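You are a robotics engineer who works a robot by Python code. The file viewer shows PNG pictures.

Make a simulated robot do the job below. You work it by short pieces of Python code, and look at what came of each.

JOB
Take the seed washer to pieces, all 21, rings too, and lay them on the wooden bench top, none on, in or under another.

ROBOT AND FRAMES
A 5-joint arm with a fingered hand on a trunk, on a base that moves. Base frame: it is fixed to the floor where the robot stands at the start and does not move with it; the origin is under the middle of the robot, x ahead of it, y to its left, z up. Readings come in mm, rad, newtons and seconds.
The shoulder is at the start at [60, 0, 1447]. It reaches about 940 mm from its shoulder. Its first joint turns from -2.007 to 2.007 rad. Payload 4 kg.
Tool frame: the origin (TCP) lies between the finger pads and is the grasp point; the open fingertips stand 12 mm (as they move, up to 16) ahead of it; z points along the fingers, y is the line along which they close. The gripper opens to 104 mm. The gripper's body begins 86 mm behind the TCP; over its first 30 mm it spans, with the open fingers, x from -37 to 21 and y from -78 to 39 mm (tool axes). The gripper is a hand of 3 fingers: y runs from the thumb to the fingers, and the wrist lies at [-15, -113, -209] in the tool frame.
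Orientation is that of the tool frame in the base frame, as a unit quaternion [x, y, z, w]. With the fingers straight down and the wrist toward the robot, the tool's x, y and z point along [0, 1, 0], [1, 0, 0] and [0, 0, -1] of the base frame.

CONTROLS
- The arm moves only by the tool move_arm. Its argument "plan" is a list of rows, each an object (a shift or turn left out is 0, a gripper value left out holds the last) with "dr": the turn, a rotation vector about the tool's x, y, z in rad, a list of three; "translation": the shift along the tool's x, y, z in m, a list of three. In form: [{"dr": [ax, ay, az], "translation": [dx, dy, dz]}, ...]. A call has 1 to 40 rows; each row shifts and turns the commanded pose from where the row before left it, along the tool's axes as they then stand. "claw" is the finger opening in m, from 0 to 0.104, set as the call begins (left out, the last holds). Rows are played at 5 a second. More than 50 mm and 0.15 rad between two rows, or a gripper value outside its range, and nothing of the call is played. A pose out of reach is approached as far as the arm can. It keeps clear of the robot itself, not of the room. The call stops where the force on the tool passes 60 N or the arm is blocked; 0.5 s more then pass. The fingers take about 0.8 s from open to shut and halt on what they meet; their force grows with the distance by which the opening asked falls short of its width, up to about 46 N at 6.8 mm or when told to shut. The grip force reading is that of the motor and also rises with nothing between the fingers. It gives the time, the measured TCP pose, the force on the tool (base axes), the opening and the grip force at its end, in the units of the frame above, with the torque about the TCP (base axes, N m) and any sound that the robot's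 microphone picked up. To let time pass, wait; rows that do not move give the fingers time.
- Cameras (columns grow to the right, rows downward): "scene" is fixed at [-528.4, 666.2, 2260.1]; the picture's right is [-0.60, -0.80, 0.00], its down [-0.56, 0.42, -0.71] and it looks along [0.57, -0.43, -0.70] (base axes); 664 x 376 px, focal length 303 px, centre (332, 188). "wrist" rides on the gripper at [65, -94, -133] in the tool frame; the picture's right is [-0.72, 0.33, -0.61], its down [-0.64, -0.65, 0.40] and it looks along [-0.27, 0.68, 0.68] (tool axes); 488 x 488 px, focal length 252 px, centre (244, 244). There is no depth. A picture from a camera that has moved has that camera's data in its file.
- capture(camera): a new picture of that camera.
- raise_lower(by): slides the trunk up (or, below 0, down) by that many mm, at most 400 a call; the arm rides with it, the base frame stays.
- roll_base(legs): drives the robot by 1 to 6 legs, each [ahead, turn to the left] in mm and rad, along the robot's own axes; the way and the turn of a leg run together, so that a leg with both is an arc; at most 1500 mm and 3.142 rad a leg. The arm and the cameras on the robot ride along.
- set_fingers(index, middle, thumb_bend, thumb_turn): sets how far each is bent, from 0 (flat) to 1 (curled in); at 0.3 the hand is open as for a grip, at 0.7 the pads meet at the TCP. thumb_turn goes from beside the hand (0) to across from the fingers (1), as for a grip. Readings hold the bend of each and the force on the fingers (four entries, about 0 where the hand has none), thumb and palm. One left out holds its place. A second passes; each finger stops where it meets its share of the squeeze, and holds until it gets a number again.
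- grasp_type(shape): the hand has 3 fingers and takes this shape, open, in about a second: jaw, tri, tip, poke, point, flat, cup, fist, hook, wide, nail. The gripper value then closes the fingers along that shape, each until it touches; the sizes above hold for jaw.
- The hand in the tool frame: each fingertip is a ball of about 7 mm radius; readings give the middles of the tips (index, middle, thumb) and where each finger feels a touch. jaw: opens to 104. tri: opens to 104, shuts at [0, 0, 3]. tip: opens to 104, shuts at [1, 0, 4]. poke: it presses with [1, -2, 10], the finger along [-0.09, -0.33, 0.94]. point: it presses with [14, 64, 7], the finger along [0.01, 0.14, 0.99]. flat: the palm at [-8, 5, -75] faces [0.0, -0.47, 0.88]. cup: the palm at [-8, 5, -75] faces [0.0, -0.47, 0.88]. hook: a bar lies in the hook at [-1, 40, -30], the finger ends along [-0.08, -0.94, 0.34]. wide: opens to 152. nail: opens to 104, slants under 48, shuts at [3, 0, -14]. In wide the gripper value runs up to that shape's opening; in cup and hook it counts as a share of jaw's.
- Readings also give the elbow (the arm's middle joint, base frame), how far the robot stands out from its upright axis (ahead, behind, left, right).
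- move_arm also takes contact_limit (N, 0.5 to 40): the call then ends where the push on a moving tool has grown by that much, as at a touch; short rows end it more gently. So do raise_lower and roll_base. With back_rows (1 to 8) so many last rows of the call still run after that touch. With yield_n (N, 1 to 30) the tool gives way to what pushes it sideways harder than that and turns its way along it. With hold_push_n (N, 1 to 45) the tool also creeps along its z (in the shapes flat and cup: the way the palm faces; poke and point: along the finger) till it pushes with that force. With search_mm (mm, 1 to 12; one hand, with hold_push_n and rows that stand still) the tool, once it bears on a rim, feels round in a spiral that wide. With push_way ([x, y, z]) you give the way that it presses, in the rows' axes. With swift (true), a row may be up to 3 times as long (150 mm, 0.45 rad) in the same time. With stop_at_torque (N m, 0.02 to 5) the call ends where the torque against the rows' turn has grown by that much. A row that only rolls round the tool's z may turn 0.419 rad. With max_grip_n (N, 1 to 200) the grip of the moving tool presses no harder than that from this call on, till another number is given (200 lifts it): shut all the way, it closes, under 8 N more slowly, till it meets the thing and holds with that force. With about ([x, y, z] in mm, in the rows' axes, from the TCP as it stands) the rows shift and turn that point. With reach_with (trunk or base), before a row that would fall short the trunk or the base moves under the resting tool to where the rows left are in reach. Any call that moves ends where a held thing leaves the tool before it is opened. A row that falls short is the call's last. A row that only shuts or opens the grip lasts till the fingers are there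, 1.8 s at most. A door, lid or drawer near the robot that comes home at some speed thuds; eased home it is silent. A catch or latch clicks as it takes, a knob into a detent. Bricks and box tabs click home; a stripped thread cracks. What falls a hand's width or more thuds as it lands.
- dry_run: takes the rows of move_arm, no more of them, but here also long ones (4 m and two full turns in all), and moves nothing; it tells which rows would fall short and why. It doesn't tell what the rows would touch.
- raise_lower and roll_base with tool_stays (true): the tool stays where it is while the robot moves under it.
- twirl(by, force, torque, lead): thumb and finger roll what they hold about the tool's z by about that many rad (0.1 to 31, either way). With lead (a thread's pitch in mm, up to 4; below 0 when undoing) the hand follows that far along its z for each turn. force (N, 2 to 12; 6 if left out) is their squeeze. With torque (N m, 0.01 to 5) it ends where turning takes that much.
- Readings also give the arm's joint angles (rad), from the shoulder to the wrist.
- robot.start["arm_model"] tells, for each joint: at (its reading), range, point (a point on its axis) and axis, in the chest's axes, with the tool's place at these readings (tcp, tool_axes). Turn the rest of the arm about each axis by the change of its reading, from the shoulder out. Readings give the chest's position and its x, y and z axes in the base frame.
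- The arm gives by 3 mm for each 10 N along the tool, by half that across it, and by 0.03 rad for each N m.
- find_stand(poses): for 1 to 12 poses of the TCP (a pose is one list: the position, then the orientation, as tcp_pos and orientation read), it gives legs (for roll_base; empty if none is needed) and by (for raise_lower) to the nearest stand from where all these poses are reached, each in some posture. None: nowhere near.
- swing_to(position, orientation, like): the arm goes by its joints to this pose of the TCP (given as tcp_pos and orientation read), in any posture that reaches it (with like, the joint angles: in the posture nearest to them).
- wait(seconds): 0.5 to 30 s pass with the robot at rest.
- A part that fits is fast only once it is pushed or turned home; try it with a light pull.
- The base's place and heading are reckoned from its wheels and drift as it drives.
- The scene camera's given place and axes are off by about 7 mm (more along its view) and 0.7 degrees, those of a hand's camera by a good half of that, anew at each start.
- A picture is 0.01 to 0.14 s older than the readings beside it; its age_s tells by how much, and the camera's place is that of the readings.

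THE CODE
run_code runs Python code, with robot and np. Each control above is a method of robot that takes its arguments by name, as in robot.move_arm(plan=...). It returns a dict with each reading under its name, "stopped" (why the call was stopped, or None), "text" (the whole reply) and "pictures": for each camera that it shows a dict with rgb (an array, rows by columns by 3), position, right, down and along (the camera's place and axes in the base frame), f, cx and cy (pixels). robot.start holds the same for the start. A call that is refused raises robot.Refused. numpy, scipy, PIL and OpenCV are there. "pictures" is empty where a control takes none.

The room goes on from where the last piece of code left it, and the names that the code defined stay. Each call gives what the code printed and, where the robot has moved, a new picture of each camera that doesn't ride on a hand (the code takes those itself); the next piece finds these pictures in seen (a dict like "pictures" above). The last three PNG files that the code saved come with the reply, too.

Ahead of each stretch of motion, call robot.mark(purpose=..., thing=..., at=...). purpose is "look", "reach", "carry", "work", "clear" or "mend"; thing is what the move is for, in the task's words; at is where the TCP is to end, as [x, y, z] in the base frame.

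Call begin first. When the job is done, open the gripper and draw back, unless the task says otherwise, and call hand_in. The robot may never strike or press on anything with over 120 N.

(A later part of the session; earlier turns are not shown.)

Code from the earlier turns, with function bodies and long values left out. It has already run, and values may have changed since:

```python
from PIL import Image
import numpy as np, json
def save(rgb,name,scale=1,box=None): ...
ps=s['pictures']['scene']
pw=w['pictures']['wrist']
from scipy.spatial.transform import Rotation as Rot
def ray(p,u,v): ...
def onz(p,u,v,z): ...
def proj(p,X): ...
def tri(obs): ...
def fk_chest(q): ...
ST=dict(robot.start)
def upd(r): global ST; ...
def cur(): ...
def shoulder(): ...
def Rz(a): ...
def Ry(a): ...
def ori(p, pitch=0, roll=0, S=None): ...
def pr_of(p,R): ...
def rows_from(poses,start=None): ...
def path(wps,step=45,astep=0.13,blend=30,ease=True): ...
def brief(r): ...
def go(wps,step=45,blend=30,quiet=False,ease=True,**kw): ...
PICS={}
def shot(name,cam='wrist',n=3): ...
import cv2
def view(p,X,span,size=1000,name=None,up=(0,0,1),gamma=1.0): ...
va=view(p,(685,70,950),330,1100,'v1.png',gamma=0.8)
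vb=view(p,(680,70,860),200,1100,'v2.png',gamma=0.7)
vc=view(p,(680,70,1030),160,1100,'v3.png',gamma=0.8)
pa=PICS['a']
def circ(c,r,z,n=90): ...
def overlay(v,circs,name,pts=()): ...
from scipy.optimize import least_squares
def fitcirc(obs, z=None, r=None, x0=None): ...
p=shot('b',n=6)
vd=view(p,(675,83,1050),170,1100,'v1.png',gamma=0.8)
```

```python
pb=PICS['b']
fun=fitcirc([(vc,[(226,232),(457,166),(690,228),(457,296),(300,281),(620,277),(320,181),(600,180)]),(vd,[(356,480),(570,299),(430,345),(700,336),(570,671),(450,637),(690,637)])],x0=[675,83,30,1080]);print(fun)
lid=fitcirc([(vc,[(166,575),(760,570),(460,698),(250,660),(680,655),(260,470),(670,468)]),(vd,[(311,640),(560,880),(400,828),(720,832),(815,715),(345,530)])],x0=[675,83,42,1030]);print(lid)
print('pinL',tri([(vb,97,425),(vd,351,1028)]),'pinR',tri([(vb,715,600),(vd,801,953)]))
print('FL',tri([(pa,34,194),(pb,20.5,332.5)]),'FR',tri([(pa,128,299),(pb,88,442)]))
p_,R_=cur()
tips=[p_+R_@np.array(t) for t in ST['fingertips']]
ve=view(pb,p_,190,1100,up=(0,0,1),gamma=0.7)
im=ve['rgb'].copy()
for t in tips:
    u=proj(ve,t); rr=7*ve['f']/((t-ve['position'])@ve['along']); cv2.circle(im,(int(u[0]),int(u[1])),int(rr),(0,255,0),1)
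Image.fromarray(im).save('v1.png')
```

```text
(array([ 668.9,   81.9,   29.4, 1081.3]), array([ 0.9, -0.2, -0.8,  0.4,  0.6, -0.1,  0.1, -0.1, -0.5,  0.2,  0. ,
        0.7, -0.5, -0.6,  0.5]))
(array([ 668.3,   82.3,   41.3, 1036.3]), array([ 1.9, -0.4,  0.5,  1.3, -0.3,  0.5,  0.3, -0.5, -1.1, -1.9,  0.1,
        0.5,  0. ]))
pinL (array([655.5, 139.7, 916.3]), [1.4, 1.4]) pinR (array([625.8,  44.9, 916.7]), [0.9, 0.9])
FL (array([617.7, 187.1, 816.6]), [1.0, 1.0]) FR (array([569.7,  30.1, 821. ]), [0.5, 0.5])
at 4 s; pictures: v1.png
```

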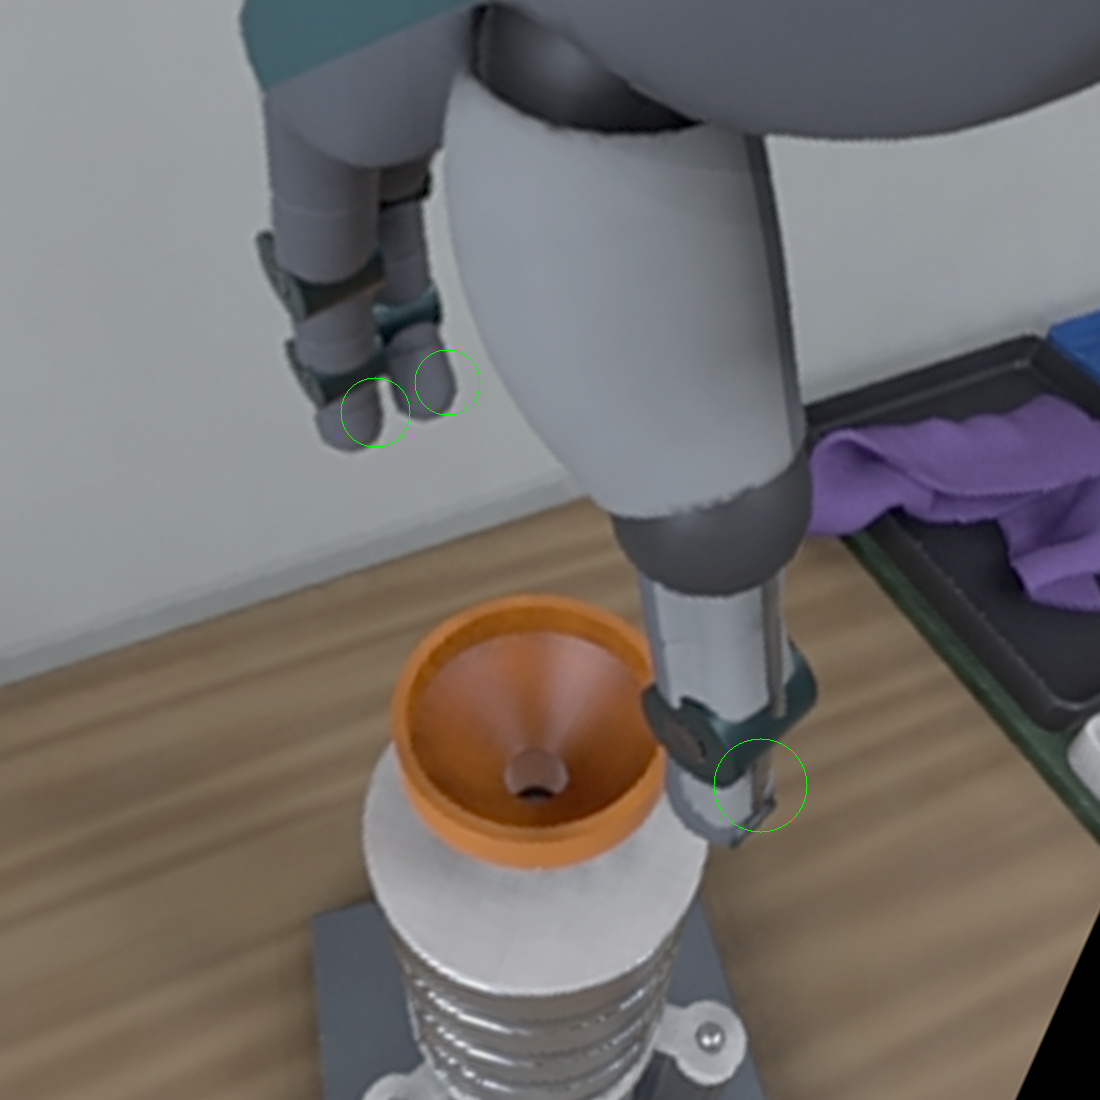

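```python
def ortho(p,c,z,span,size=1000,name=None,gamma=0.75,grid=None):
    # top-down rectification on plane z ; up in picture = +x, left = +y
    u,v=np.meshgrid(np.arange(size)+.5,np.arange(size)+.5); s=span/size
    X=np.stack([c[0]-(v-size/2)*s,c[1]-(u-size/2)*s,np.full(u.shape,float(z))],-1)
    uv=proj(p,X)-0.5; beh=((X-p['position'])@p['along'])<=1; uv[beh]=-10
    im=cv2.remap(p['rgb'],uv[...,0].astype(np.float32),uv[...,1].astype(np.float32),cv2.INTER_CUBIC)
    im=(255*(im/255.)**gamma).astype(np.uint8)
    if grid:
        for x in np.arange(np.ceil((c[0]-span/2)/grid)*grid,c[0]+span/2,grid):
            vv=int(size/2-(x-c[0])/s); cv2.putText(im,'%d'%x,(2,vv-2),0,0.45,(255,255,0),1)
            for y in np.arange(np.ceil((c[1]-span/2)/grid)*grid,c[1]+span/2,grid):
                uu=int(size/2-(y-c[1])/s); cv2.drawMarker(im,(uu,vv),(0,255,255),cv2.MARKER_CROSS,6,1); cv2.putText(im,'%d'%y,(uu+2,12),0,0.45,(255,255,0),1)
    if name: Image.fromarray(im).save(name)
    return im
def o2w(c,z,span,size,u,v): s=span/size; return np.array([c[0]-(v-size/2)*s,c[1]-(u-size/2)*s,z])
ortho(pa,(670,85),818,260,1040,'v1.png');ortho(pb,(670,85),818,260,1040,'v2.png');ortho(pw,(670,85),818,260,1040,'v3.png')
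```

```text
at 4 s; pictures: v1.png, v2.png, v3.png
```

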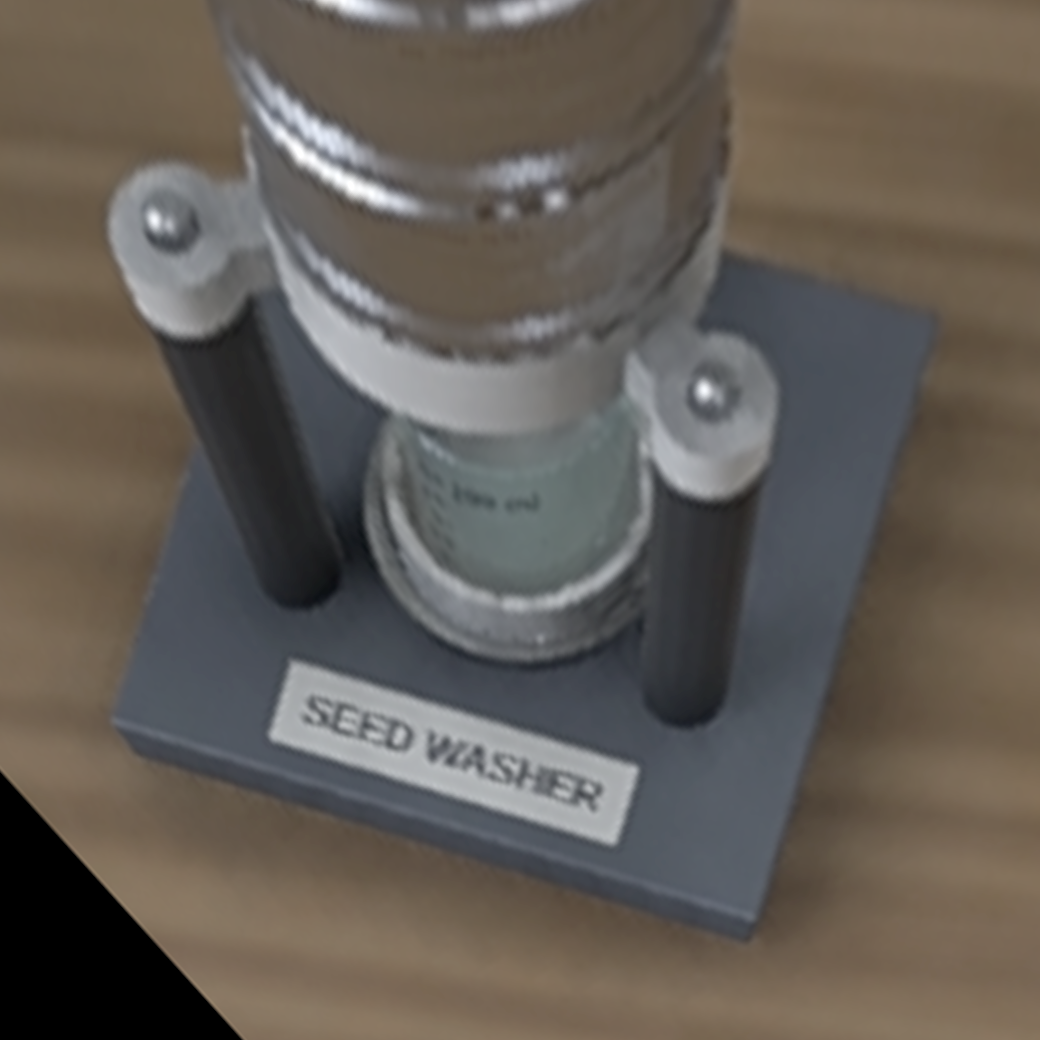

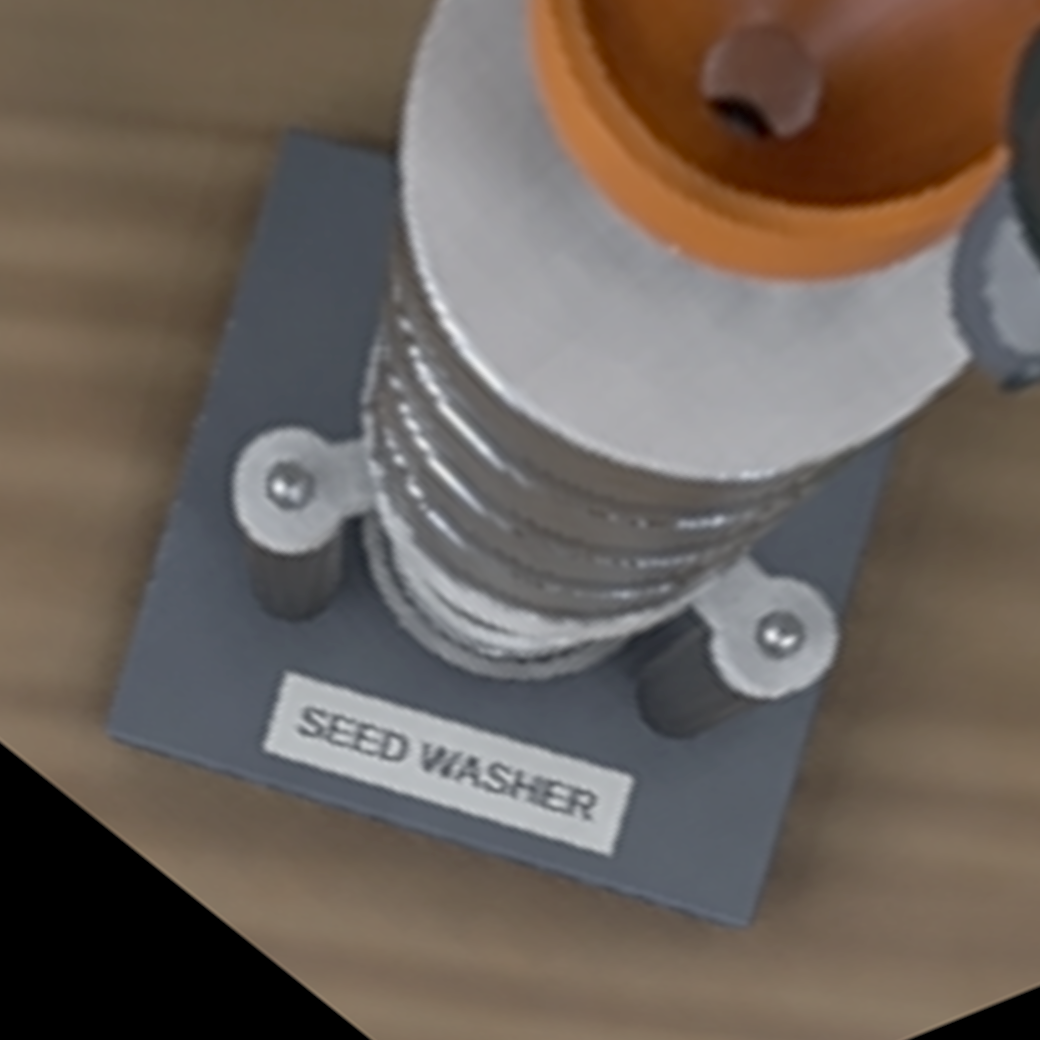

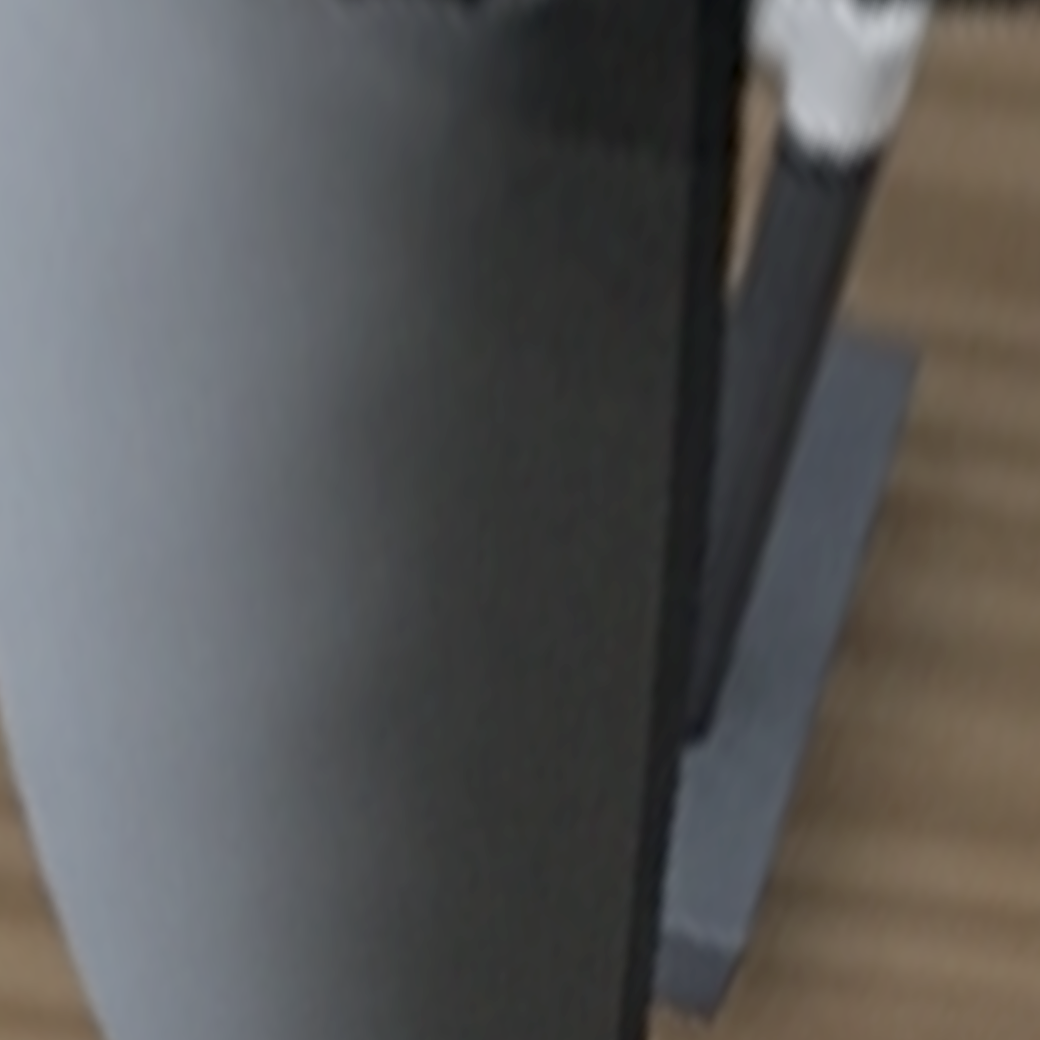

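```python
CAM_T=np.array([65,-94,-133.]); 
p_,R_=cur(); Rc=np.stack([pb['right'],pb['down'],pb['along']],1); CAM_R=Rot.from_matrix(R_.T@Rc).as_matrix(); CAM_T=R_.T@(pb['position']-p_); print(CAM_T)
def fix(p,x=None):
    x=CAL if x is None else x
    p=p.get('raw',p)
    Rc=Rot.from_matrix(np.stack([p['right'],p['down'],p['along']],1)).as_matrix(); Rt=Rc@CAM_R.T
    Rn=Rt@Rot.from_rotvec(x[3:6]).as_matrix()@CAM_R
    q=dict(p); q.update(position=p['position']+Rt@x[:3],right=Rn[:,0],down=Rn[:,1],along=Rn[:,2],raw=p); return q
def px_o(p,u,v): return proj(p,o2w((670,85),818,260,1040,u,v))
def px_v(p,v,u,w): o,d=ray(v,u,w); return proj(p,o+d*100)
FE={'FL':[(pa,px_o(pa,112,720)),(pb,px_o(pb,106,733))],
'FR':[(pa,px_o(pa,756,918)),(pb,px_o(pb,750,925)),(pw,px_o(pw,742,950))],
'BR':[(pa,px_o(pa,937,318)),(pw,px_o(pw,922,350))],
'l1':[(pa,px_o(pa,290,659)),(pb,px_o(pb,285,672))],'l2':[(pa,px_o(pa,639,767)),(pb,px_o(pb,634,777))],
'l3':[(pa,px_o(pa,617,846)),(pb,px_o(pb,611,856))],'l4':[(pa,px_o(pa,268,739)),(pb,px_o(pb,262,750))],
'pL':[(pa,px_o(pa,171,222)),(pb,px_o(pb,290,485))],'pR':[(pa,px_o(pa,713,391)),(pb,px_o(pb,780,633))],
'fun':[(pa,proj(pa,fitcirc([(vc,[(226,232),(457,166),(690,228),(457,296),(300,281),(620,277),(320,181),(600,180)])],z=1081)[0][[0,1,3]])),(pb,proj(pb,fitcirc([(vd,[(356,480),(570,299),(430,345),(700,336),(570,671),(450,637),(690,637)])],z=1081)[0][[0,1,3]]))]}
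TIPS=[(pb,tips[0],px_v(pb,ve,348.5,418),1.0),(pb,tips[1],px_v(pb,ve,424,386),1.0),(pb,tips[2],px_v(pb,ve,719,793),2.0)]
def calres(x,show=False):
    out=list(x[:3]/3.0)+list(x[3:6]/0.005); P={}
    for k,ob in FE.items():
        qs=[(fix(p,x),u[0],u[1]) for p,u in ob]; X,_=tri(qs); P[k]=X
        e=np.concatenate([proj(q,X)-[u,v] for q,u,v in qs]); out+=list(e/0.6)
        if show: print(k,X,e)
    zs=np.array([P[k][2] for k in ('FL','FR','BR','l1','l2','l3','l4')]); out+=list((zs-zs.mean())/2)
    for p,X,u,s in TIPS:
        e=proj(fix(p,x),X)-u; out+=list(e/s)
        if show: print('tip',e)
    return np.array(out)
sol=least_squares(calres,np.zeros(6),x_scale=[1,1,1,.002,.002,.002]); CAL=sol.x; print(CAL[:3],CAL[3:]*1000); calres(CAL,True);
```

```text
[  66.3  -93.5 -133.5]
[-2.9 -4.3 -1.5] [-1.2 -8.9 -0.8]
FL [613.6 180.7 822. ] [-0.5 -0.1  0.5  0. ]
FR [566.   20.8 820.3] [-0.2 -0.  -0.2 -0.4  0.2  0.4]
BR [714.6 -23.4 822.8] [-0.2 -0.3  0.1  0.3]
l1 [628.6 136.4 822.8] [-0.2 -0.1  0.2  0. ]
l2 [602.6  49.8 822.8] [ 0.  0. -0. -0.]
l3 [583.   55.4 822.6] [-0.1 -0.   0.1  0. ]
l4 [609.4 142.1 821.7] [-0.3 -0.1  0.3  0. ]
pL [651.8 134.3 917.1] [-0.4 -0.1  0.4  0.1]
pR [622.9  39.  917.6] [ 0.1  0.  -0.1 -0. ]
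fun [ 665.7   78.  1082.8] [ 0.3  0.1 -0.3 -0.1]
tip [0.3 0.2]
tip [-0.6 -0.2]
tip [ 1.7 -0.8]
at 4 s; pictures: none, as the robot has not moved
```

```python
_shot=shot
def shot(name,cam='wrist',n=4):
    p=_shot(name,cam,n)
    if cam=='wrist': p=fix(p); PICS[name]=p
    return p
PICS['a']=fix(pa);PICS['b']=fix(pb)
Z={'translation':[0,0,0]}
def tcp_for(c,z,off=(-1.3,-0.5)):
    p=np.array([c[0],c[1],z],float); R=ori(p); return p-R@np.array([off[0],off[1],0])
def grip(n,claw=0.0,rows=1,**kw):
    r=upd(robot.move_arm(plan=[Z]*rows,claw=claw,max_grip_n=n,**kw)); brief(r); print(r['fingertips']); return r
AXIS=np.array([665.7,78.0])
t=tcp_for(AXIS,1078.5)
r=go([t],step=25)
r=grip(10); print(r['text'])
```

```text
{'time_s': 5.7, 'stopped': None, 'tcp_pos': [667.5, 80.4, 1079.2], 'contact_force': [0.4, -0.5, -0.2], 'ft_torque': [-0.03, -0.04, 0.01], 'gripper_width': 89.2, 'grip_force': 0.2, 'finger forces': [0.0, 0.0, 0.0, 0.1, 0.0, 0.0]}
{'time_s': 7.6, 'stopped': None, 'tcp_pos': [667.5, 80.3, 1079.2], 'contact_force': [-0.1, 0.5, 0.0], 'ft_torque': [-0.01, 0.01, -0.02], 'gripper_width': 53.9, 'grip_force': 5.8, 'finger forces': [1.1, 0.0, 0.0, 0.0, 1.1, 0.1]}
[[5.4, 31.9, 3.8], [-10.9, 34.7, 4.0], [0.1, -38.9, 2.9]]
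time_s: 7.6
tcp_pos: [667.5, 80.3, 1079.2]
orientation: [0.669, 0.743, 0.002, -0.001]
contact_force: [-0.1, 0.5, 0.0]
mean force: [-0.06, 0.23, -0.1]
ft_torque: [-0.01, 0.01, -0.02]
gripper_width: 53.9
grip_force: 5.8
shape: jaw
bend: [0.51, 0.49, 0.48, 1.0]
finger forces: [1.1, 0.0, 0.0, 0.0, 1.1, 0.1]
fingertips: [[5.4, 31.9, 3.8], [-10.9, 34.7, 4.0], [0.1, -38.9, 2.9]]
touch: [[4.8, 26.3, 4.6], -, [-1.4, -30.2, 2.6]]
joint angles: [-0.108, 1.026, 0.0, 1.662, 0.0, -0.194, 0.005]
elbow: [365.5, 32.8, 1592.5]
joints allow a turn about the tool's z of: [0.0, 0.0]
trunk travel left (down, up): [-960.0, 30.0]
robot x, y, heading: [-3.3, -3.2, 0.001]
stands out: [736.0, 286.0, 326.0, 326.0]
chest position: [0.3, 0.1, 1446.1]
chest axes: [[1.0, 0.0, -0.0001], [0.0, 1.0, -0.0001], [0.0001, 0.0001, 1.0]]
at 8 s; pictures: scene
```

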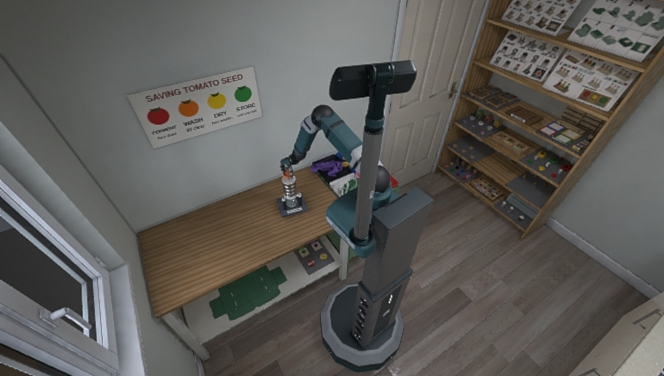

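```python
r=upd(robot.wait(seconds=0.5)); brief(r); print(r['fingertips'],r.get('touch'))
p=shot('c'); view(p,(665,78,1060),170,1000,'v1.png',gamma=0.8);
```

```text
{'time_s': 8.1, 'stopped': None, 'tcp_pos': [667.4, 80.3, 1079.1], 'contact_force': [-0.1, -0.1, 0.8], 'ft_torque': [0.01, 0.0, -0.02], 'gripper_width': 50.8, 'grip_force': 10.3, 'finger forces': [5.3, 3.2, 0.0, 0.0, 8.8, 0.1]}
[[5.4, 31.9, 3.8], [-11.3, 32.2, 4.6], [-0.7, -34.2, 3.0]] [[3.7, 27.6, 4.3], [-10.0, 27.2, 4.2], [0.0, -28.3, 3.3]]
at 8 s; pictures: scene, v1.png
```

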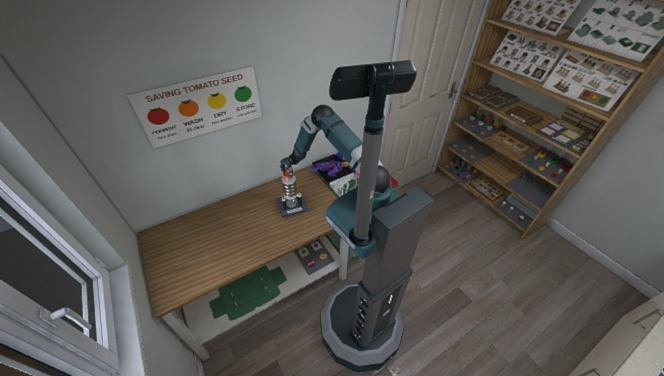

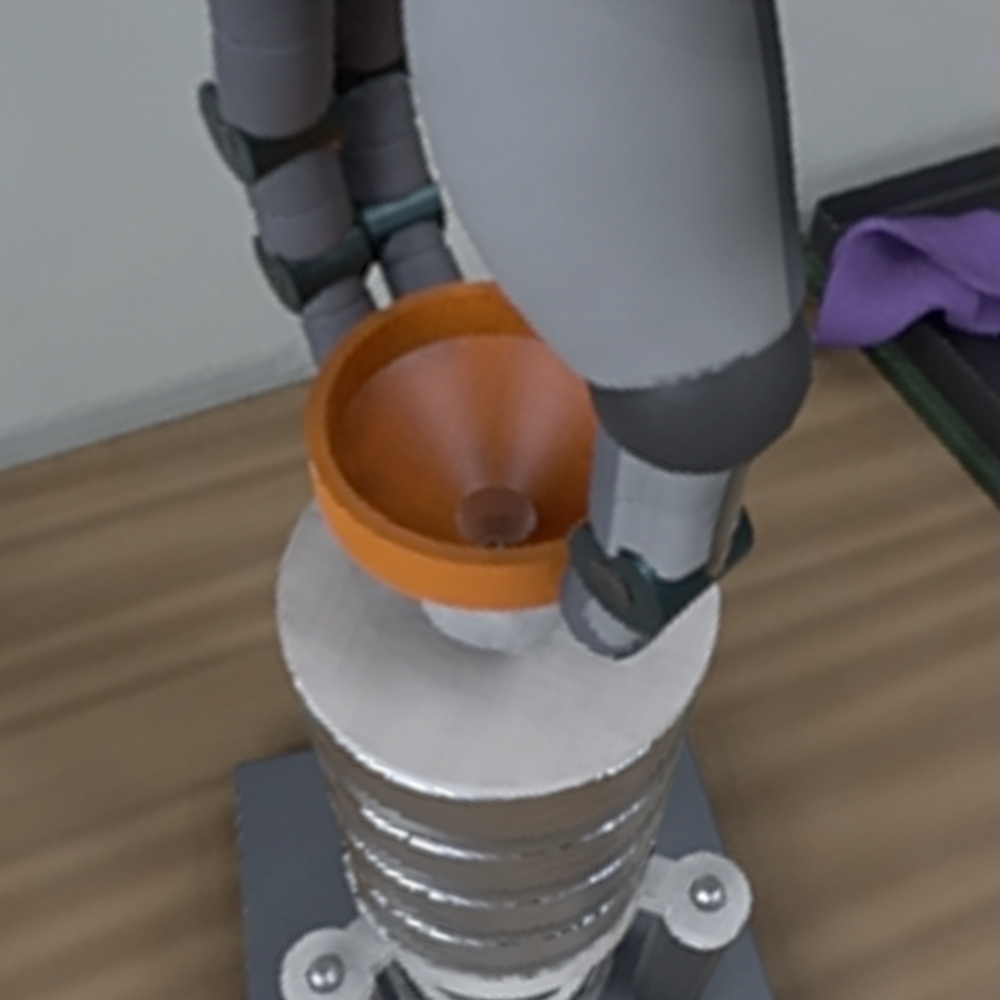

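```python
def up(dz,step=12,**kw):
    p,R=cur(); return go([p+[0,0,dz]],step=step,**kw)
robot.mark(purpose='carry',thing='funnel',at=[470,-90,850])
r=up(50)
p=shot('d'); view(p,(665,78,1070),170,1000,'v1.png',gamma=0.8);
s=shot('s','scene'); save(s['rgb'],'s.png',10,(250,140,340,230))
```

```text
{'time_s': 9.6, 'stopped': None, 'tcp_pos': [668.6, 81.0, 1129.7], 'contact_force': [0.2, -0.1, -0.1], 'ft_torque': [0.01, 0.03, -0.01], 'gripper_width': 50.1, 'grip_force': 9.3, 'finger forces': [5.6, 3.6, 0.0, 0.1, 9.5, 0.1]}
at 10 s; pictures: scene, v1.png, s.png
```

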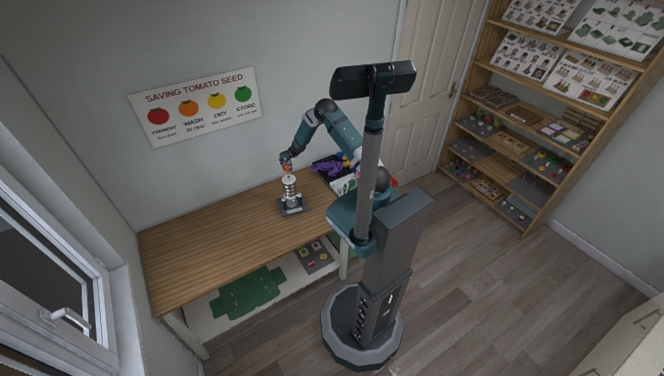

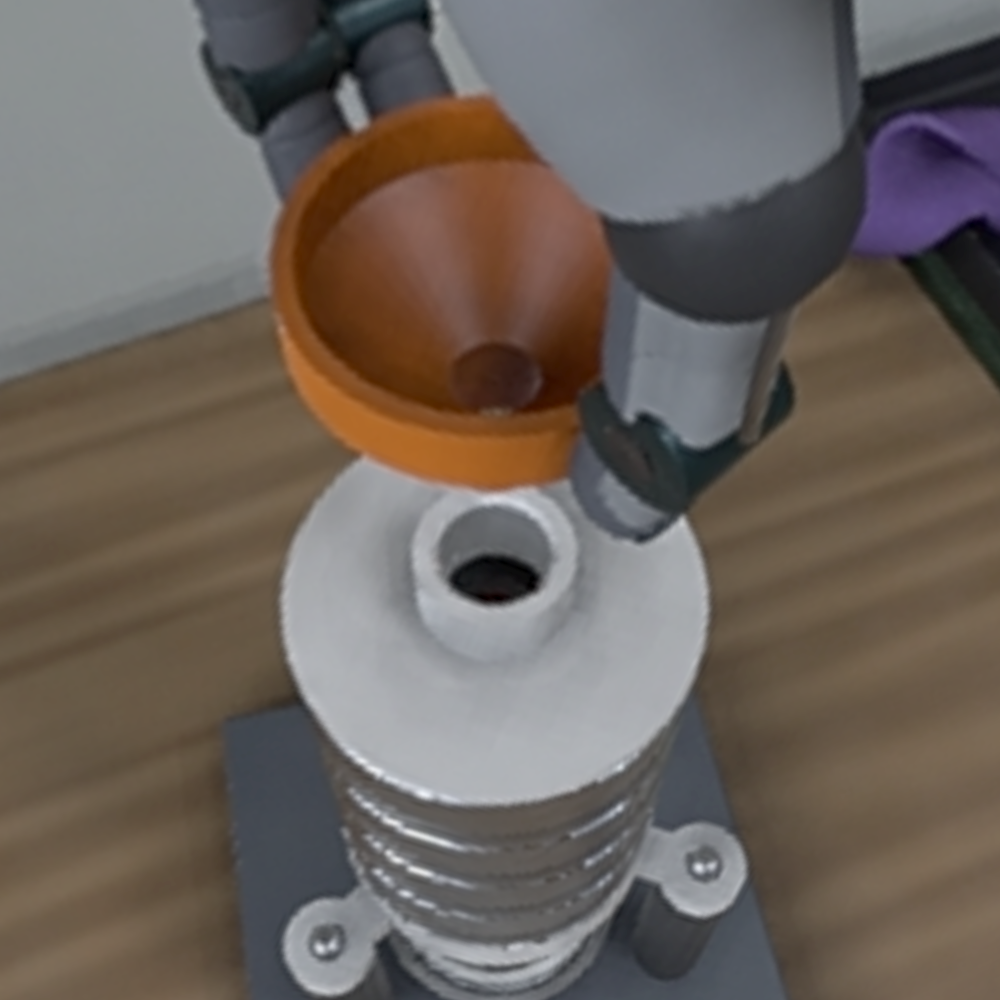

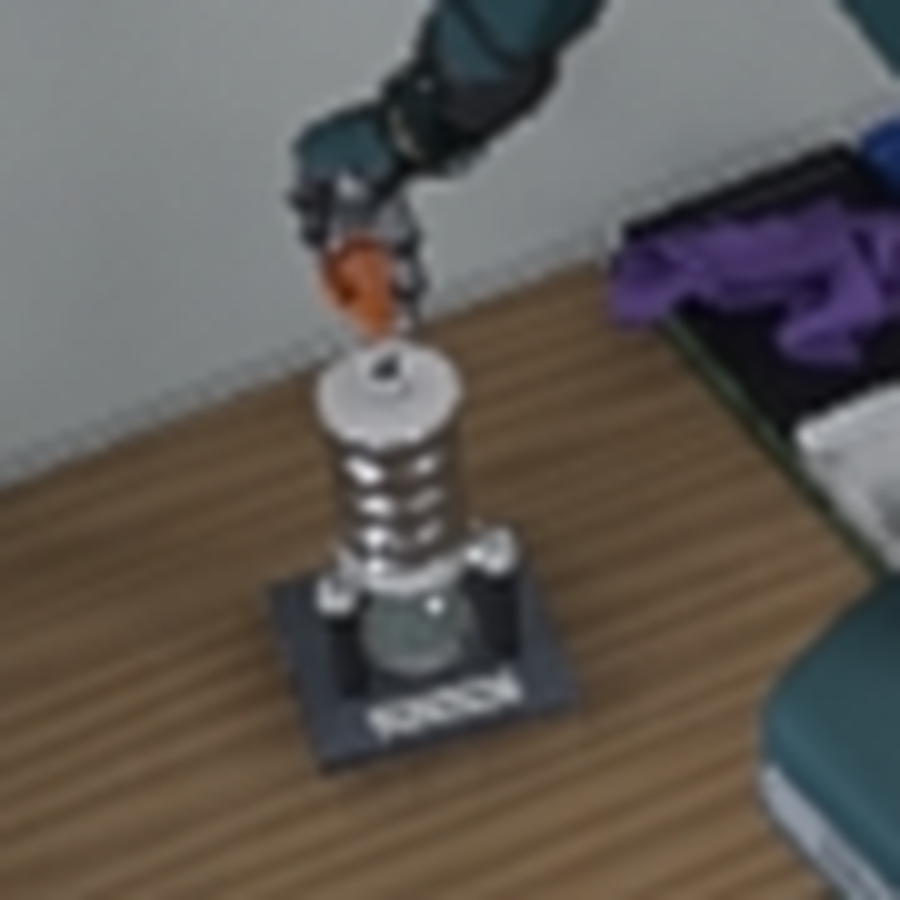

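```python
pw0=fix(pw)
ortho(pw0,(650,350),810,1300,1000,'v1.png',grid=100)
ortho(s,(650,350),810,1300,1000,'v2.png',grid=100)
ortho(PICS['a'],(650,150),810,900,1000,'v3.png',grid=100)
for c in [(470,-90),(700,-110),(780,-90),(700,400),(620,540),(500,620),(760,280)]:
    t=np.array([c[0],c[1],815.]); print(c,robot.dry_run(plan=rows_from([(t,ori(t))]))['text'][:300])
```

```text
(470, -90) every row is in reach
fingertips at the last pose, as now bent (base frame): [[500.0, -93.0, 811.0], [497.0, -109.0, 811.0], [435.0, -82.0, 812.0]]
(700, -110) every row is in reach
fingertips at the last pose, as now bent (base frame): [[730.0, -111.0, 811.0], [728.0, -128.0, 811.0], [665.0, -104.0, 812.0]]
(780, -90) would fall short: row 1 (row 1: the arm is stretched; short by 59.0 mm and 0.035 rad; the last pose is in reach with the trunk moved by -100.0 mm; with reach_with the robot looks for a place from which the rows are in reach)
fingertips at the last pose, as now bent (base frame): [[810.0, -90.0, 811.
(700, 400) would fall short: row 1 (row 1: the arm is stretched; short by 97.0 mm and 0.087 rad; the last pose is in reach with the trunk moved by -150.0 mm; with reach_with the robot looks for a place from which the rows are in reach)
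fingertips at the last pose, as now bent (base frame): [[723.0, 420.0, 809.
(620, 540) would fall short: row 1 (row 1: the arm is stretched; short by 129.0 mm and 0.14 rad; the last pose is in reach with the trunk moved by -250.0 mm; with reach_with the robot looks for a place from which the rows are in reach)
fingertips at the last pose, as now bent (base frame): [[638.0, 565.0, 809.
(500, 620) would fall short: row 1 (row 1: the arm is stretched; short by 113.0 mm and 0.14 rad; the last pose is in reach with the trunk moved by -200.0 mm; with reach_with the robot looks for a place from which the rows are in reach)
fingertips at the last pose, as now bent (base frame): [[513.0, 648.0, 808.
(760, 280) would fall short: row 1 (row 1: the arm is stretched; short by 89.0 mm and 0.052 rad; the last pose is in reach with the trunk moved by -150.0 mm; with reach_with the robot looks for a place from which the rows are in reach)
fingertips at the last pose, as now bent (base frame): [[786.0, 296.0, 810.
at 10 s; pictures: scene, v1.png, v2.png, v3.png
```

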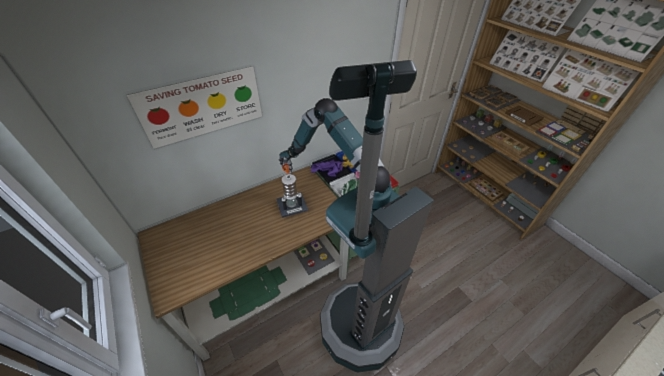

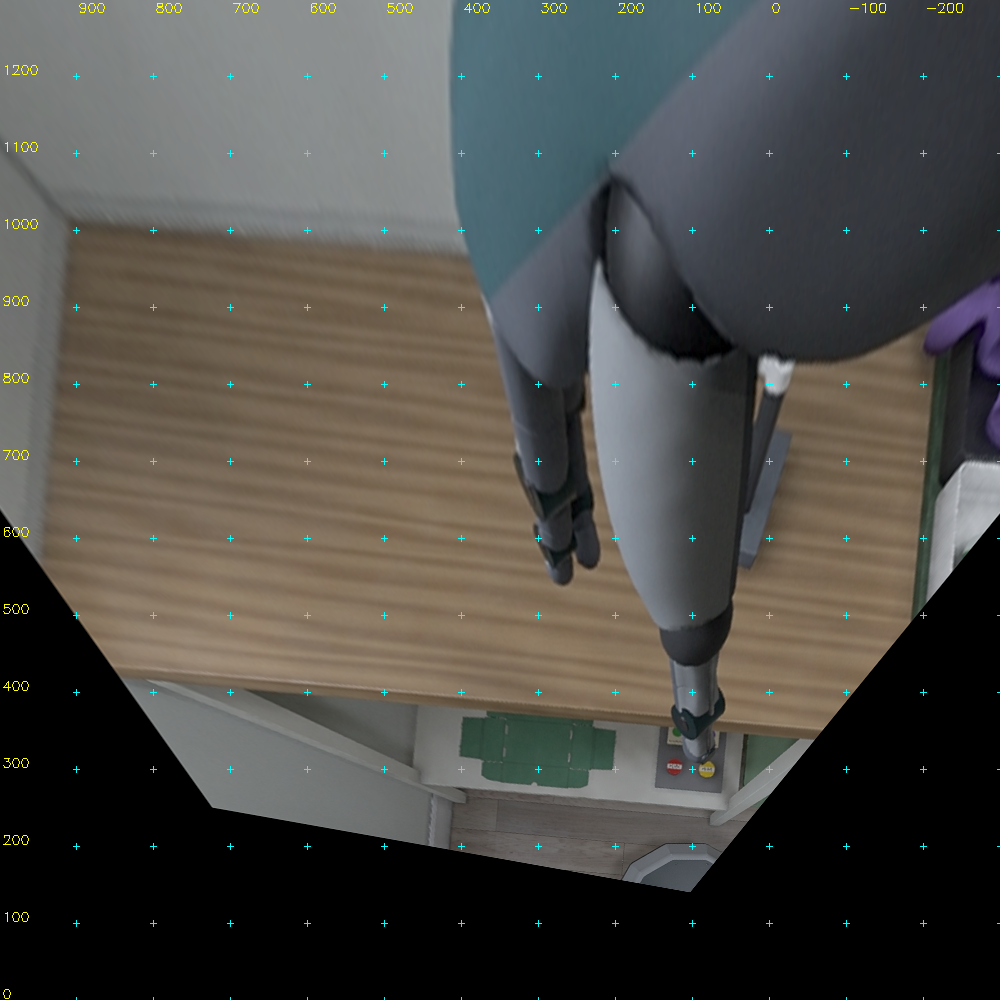

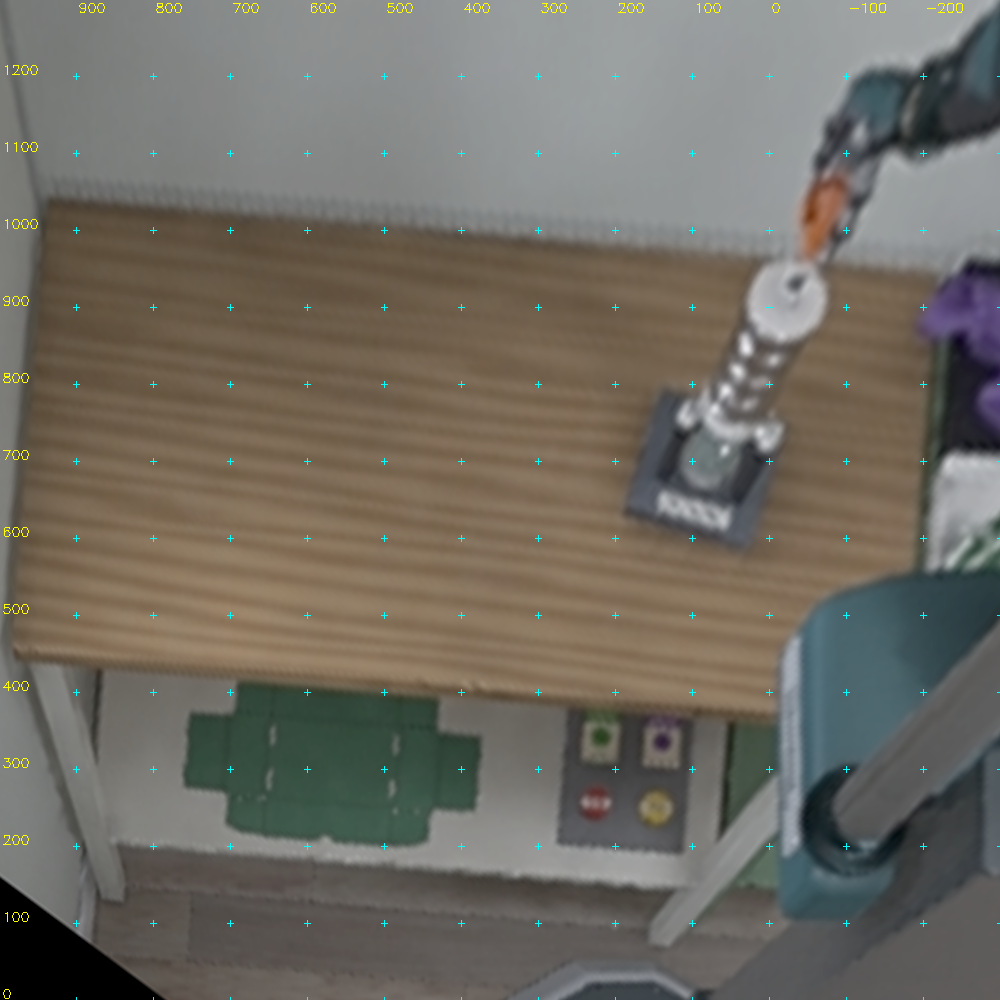

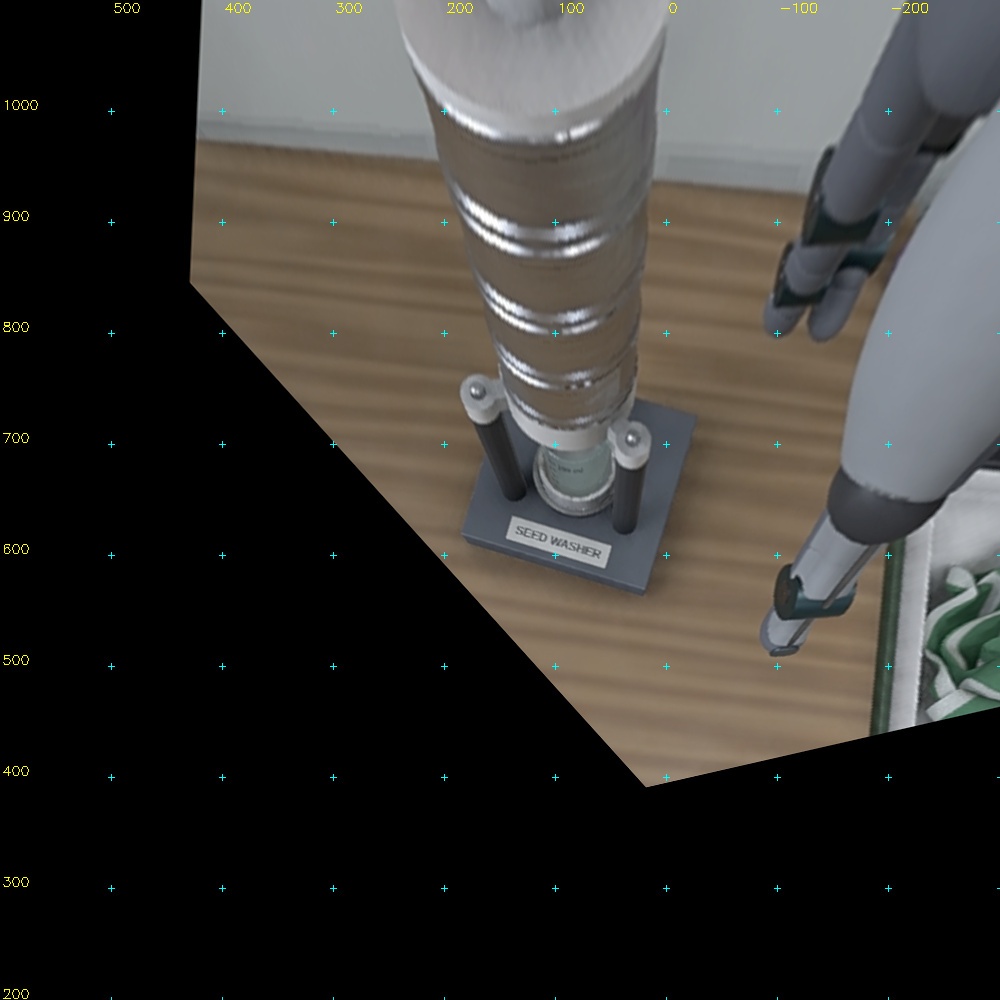

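```python
robot.mark(purpose='carry',thing='funnel',at=[800,-105,853])
r=go([(720,10,1128),(800,-105,1085)],blend=60)
r=upd(robot.raise_lower(by=-210)); brief(r); print(r['chest position'],r['stands out'])
p=shot('e'); save(p['rgb'],'w.png',2)
```

```text
{'time_s': 11.4, 'stopped': None, 'tcp_pos': [799.6, -104.4, 1084.6], 'contact_force': [0.5, 0.2, 0.4], 'ft_torque': [0.04, 0.02, -0.01], 'gripper_width': 50.2, 'grip_force': 10.3, 'finger forces': [5.6, 3.4, 0.0, 0.0, 9.3, 0.0]}
{'time_s': 14.8, 'stopped': None, 'tcp_pos': [797.7, -106.1, 876.1], 'contact_force': [0.6, 0.1, -1.2], 'ft_torque': [-0.01, 0.02, -0.01], 'gripper_width': 50.4, 'grip_force': 10.0, 'finger forces': [7.0, 3.5, 0.0, 0.1, 9.6, 0.0]}
[-0.2, 0.2, 1234.6] [864.0, 286.0, 326.0, 326.0]
at 15 s; pictures: scene, w.png
```

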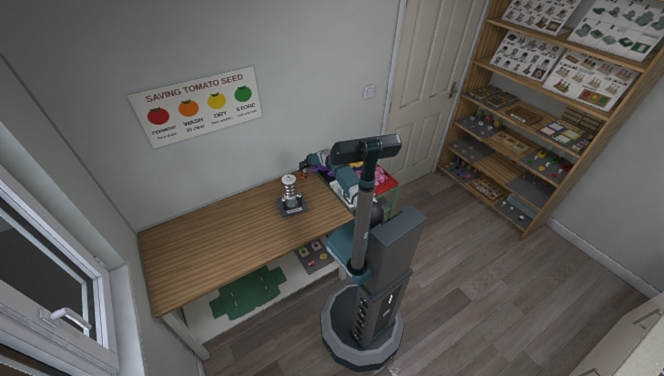

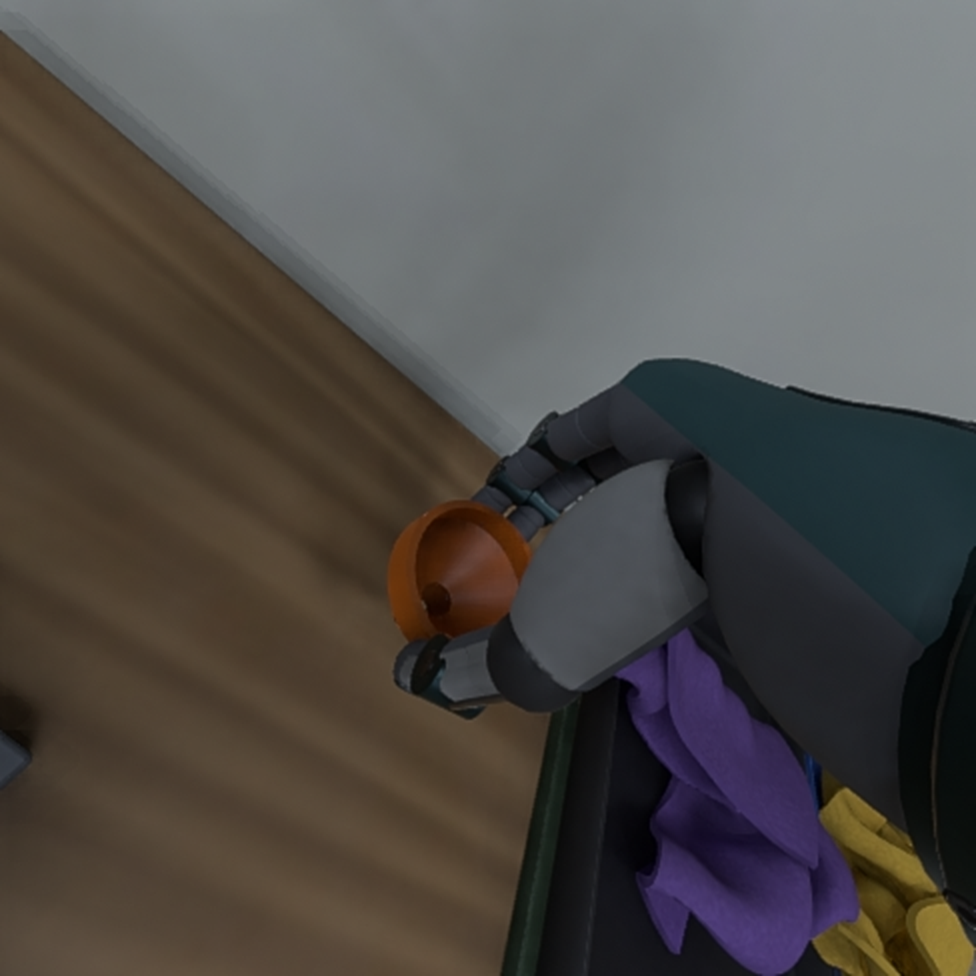

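```python
pe=PICS['e']
print(tri([(pe,15.5,379.5),(PICS['a'],*px_o(pa,937,318))]))
def touchdown(dz,limit=2.0,step=2.5,**kw):
    p,R=cur(); n=int(np.ceil(dz/step))
    poses=[]
    for i in range(1,n+1):
        q=p-[0,0,dz*i/n]; poses.append((q,R))
    r=upd(robot.move_arm(plan=rows_from(poses),contact_limit=limit,**kw)); brief(r); return r
r=touchdown(40); print(r['text'])
p=shot('f'); view(p,cur()[0],170,1000,'v1.png',gamma=0.7);
```

```text
(array([716.9, -25.1, 819.7]), [0.3, 0.3])
{'time_s': 18.4, 'stopped': "stopped in row 16: the force on the tool changed by as much as was asked; the commanded pose now lies on the row's line, as far along as the tool got", 'tcp_pos': [799.8, -106.1, 842.1], 'contact_force': [-0.6, -0.3, 0.7], 'ft_torque': [0.01, -0.02, 0.0], 'gripper_width': 50.3, 'grip_force': 10.6, 'finger forces': [5.9, 4.1, 0.0, 0.0, 9.6, 0.1]}
time_s: 18.4
tcp_pos: [799.8, -106.1, 842.1]
orientation: [0.76, 0.649, -0.001, 0.0]
contact_force: [-0.6, -0.3, 0.7]
ft_torque: [0.01, -0.02, 0.0]
gripper_width: 50.3
grip_force: 10.6
shape: jaw
bend: [0.51, 0.51, 0.5, 1.0]
finger forces: [5.9, 4.1, 0.0, 0.0, 9.6, 0.1]
fingertips: [[5.6, 32.4, 4.3], [-9.7, 32.2, 4.0], [-0.5, -34.5, 3.1]]
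touch: [[4.3, 26.9, 4.2], [-10.0, 27.1, 3.7], [0.0, -29.8, 3.5]]
joint angles: [0.162, 1.403, 0.0, 0.88, 0.0, 0.213, -0.005]
elbow: [395.4, -54.2, 1257.5]
joints allow a turn about the tool's z of: [0.0, 0.0]
trunk travel left (down, up): [-748.0, 242.0]
robot x, y, heading: [-3.3, -3.2, 0.001]
stands out: [865.0, 286.0, 326.0, 326.0]
chest position: [-0.3, 0.3, 1234.6]
chest axes: [[1.0, 0.0, 0.0], [0.0, 1.0, 0.0], [0.0, 0.0, 1.0]]
stopped in row 16: the force on the tool changed by as much as was asked; the commanded pose now lies on the row's line, as far along as the tool got
at 18 s; pictures: scene, v1.png
```

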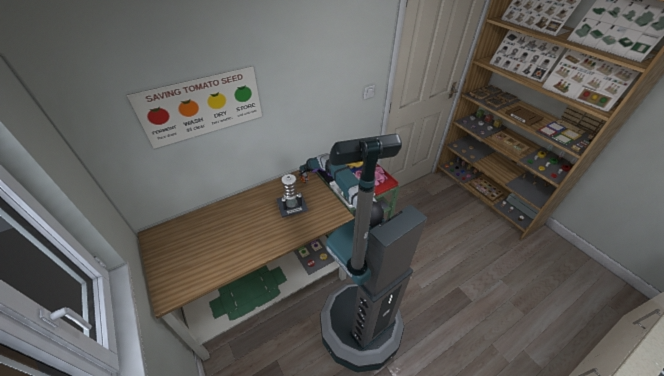

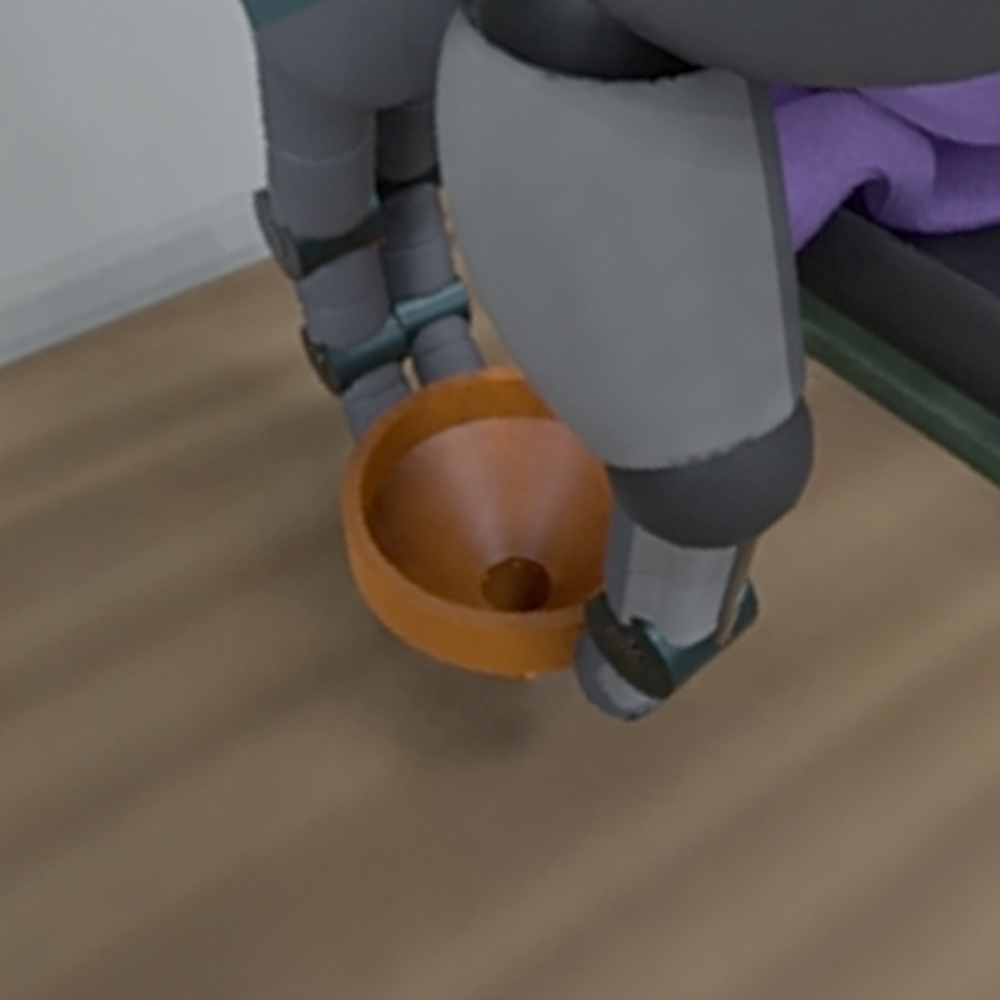

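```python
def release(w,rows=1):
    r=upd(robot.move_arm(plan=[Z]*rows,claw=w)); brief(r); return r
robot.mark(purpose='clear',thing='funnel',at=[800,-106,900])
r=release(0.078,2)
p=shot('g'); view(p,cur()[0],170,700,'v1.png',gamma=0.7);
pd_=PICS['d']; vv=view(pd_,(665,78,1070),170,1000)
vc2=view(PICS['a'],(666,78,1030),130,1000,'v2.png',gamma=0.8)
neck=fitcirc([(vv,[(412,547),(579,547),(495,618),(440,598),(553,598),(440,503),(555,503)])],z=1051);print(neck)
lid=fitcirc([(vv,[(281,610),(708,610),(495,802),(350,745),(645,745),(320,495)])],z=1037);print(lid)
overlay(vc2,[(AXIS,14,1051),(AXIS,14,1037),(AXIS,41,1037)],'v2.png')
```

```text
{'time_s': 19.7, 'stopped': None, 'tcp_pos': [799.9, -106.0, 842.0], 'contact_force': [0.0, -0.2, -0.6], 'ft_torque': [0.0, 0.03, -0.01], 'gripper_width': 78.4, 'grip_force': 0.0, 'finger forces': [0.0, 0.0, 0.0, 0.0, 0.1, 0.0]}
(array([ 666.7,   77.9,   14.7, 1051. ]), array([-0.7, -0.5,  0.2,  0.2,  0.1,  0.5,  0.2]))
(array([ 665.1,   79. ,   40.9, 1037. ]), array([ 0. ,  0.3, -0.5,  0.6, -0.1, -0.3]))
at 20 s; pictures: scene, v1.png, v2.png
```

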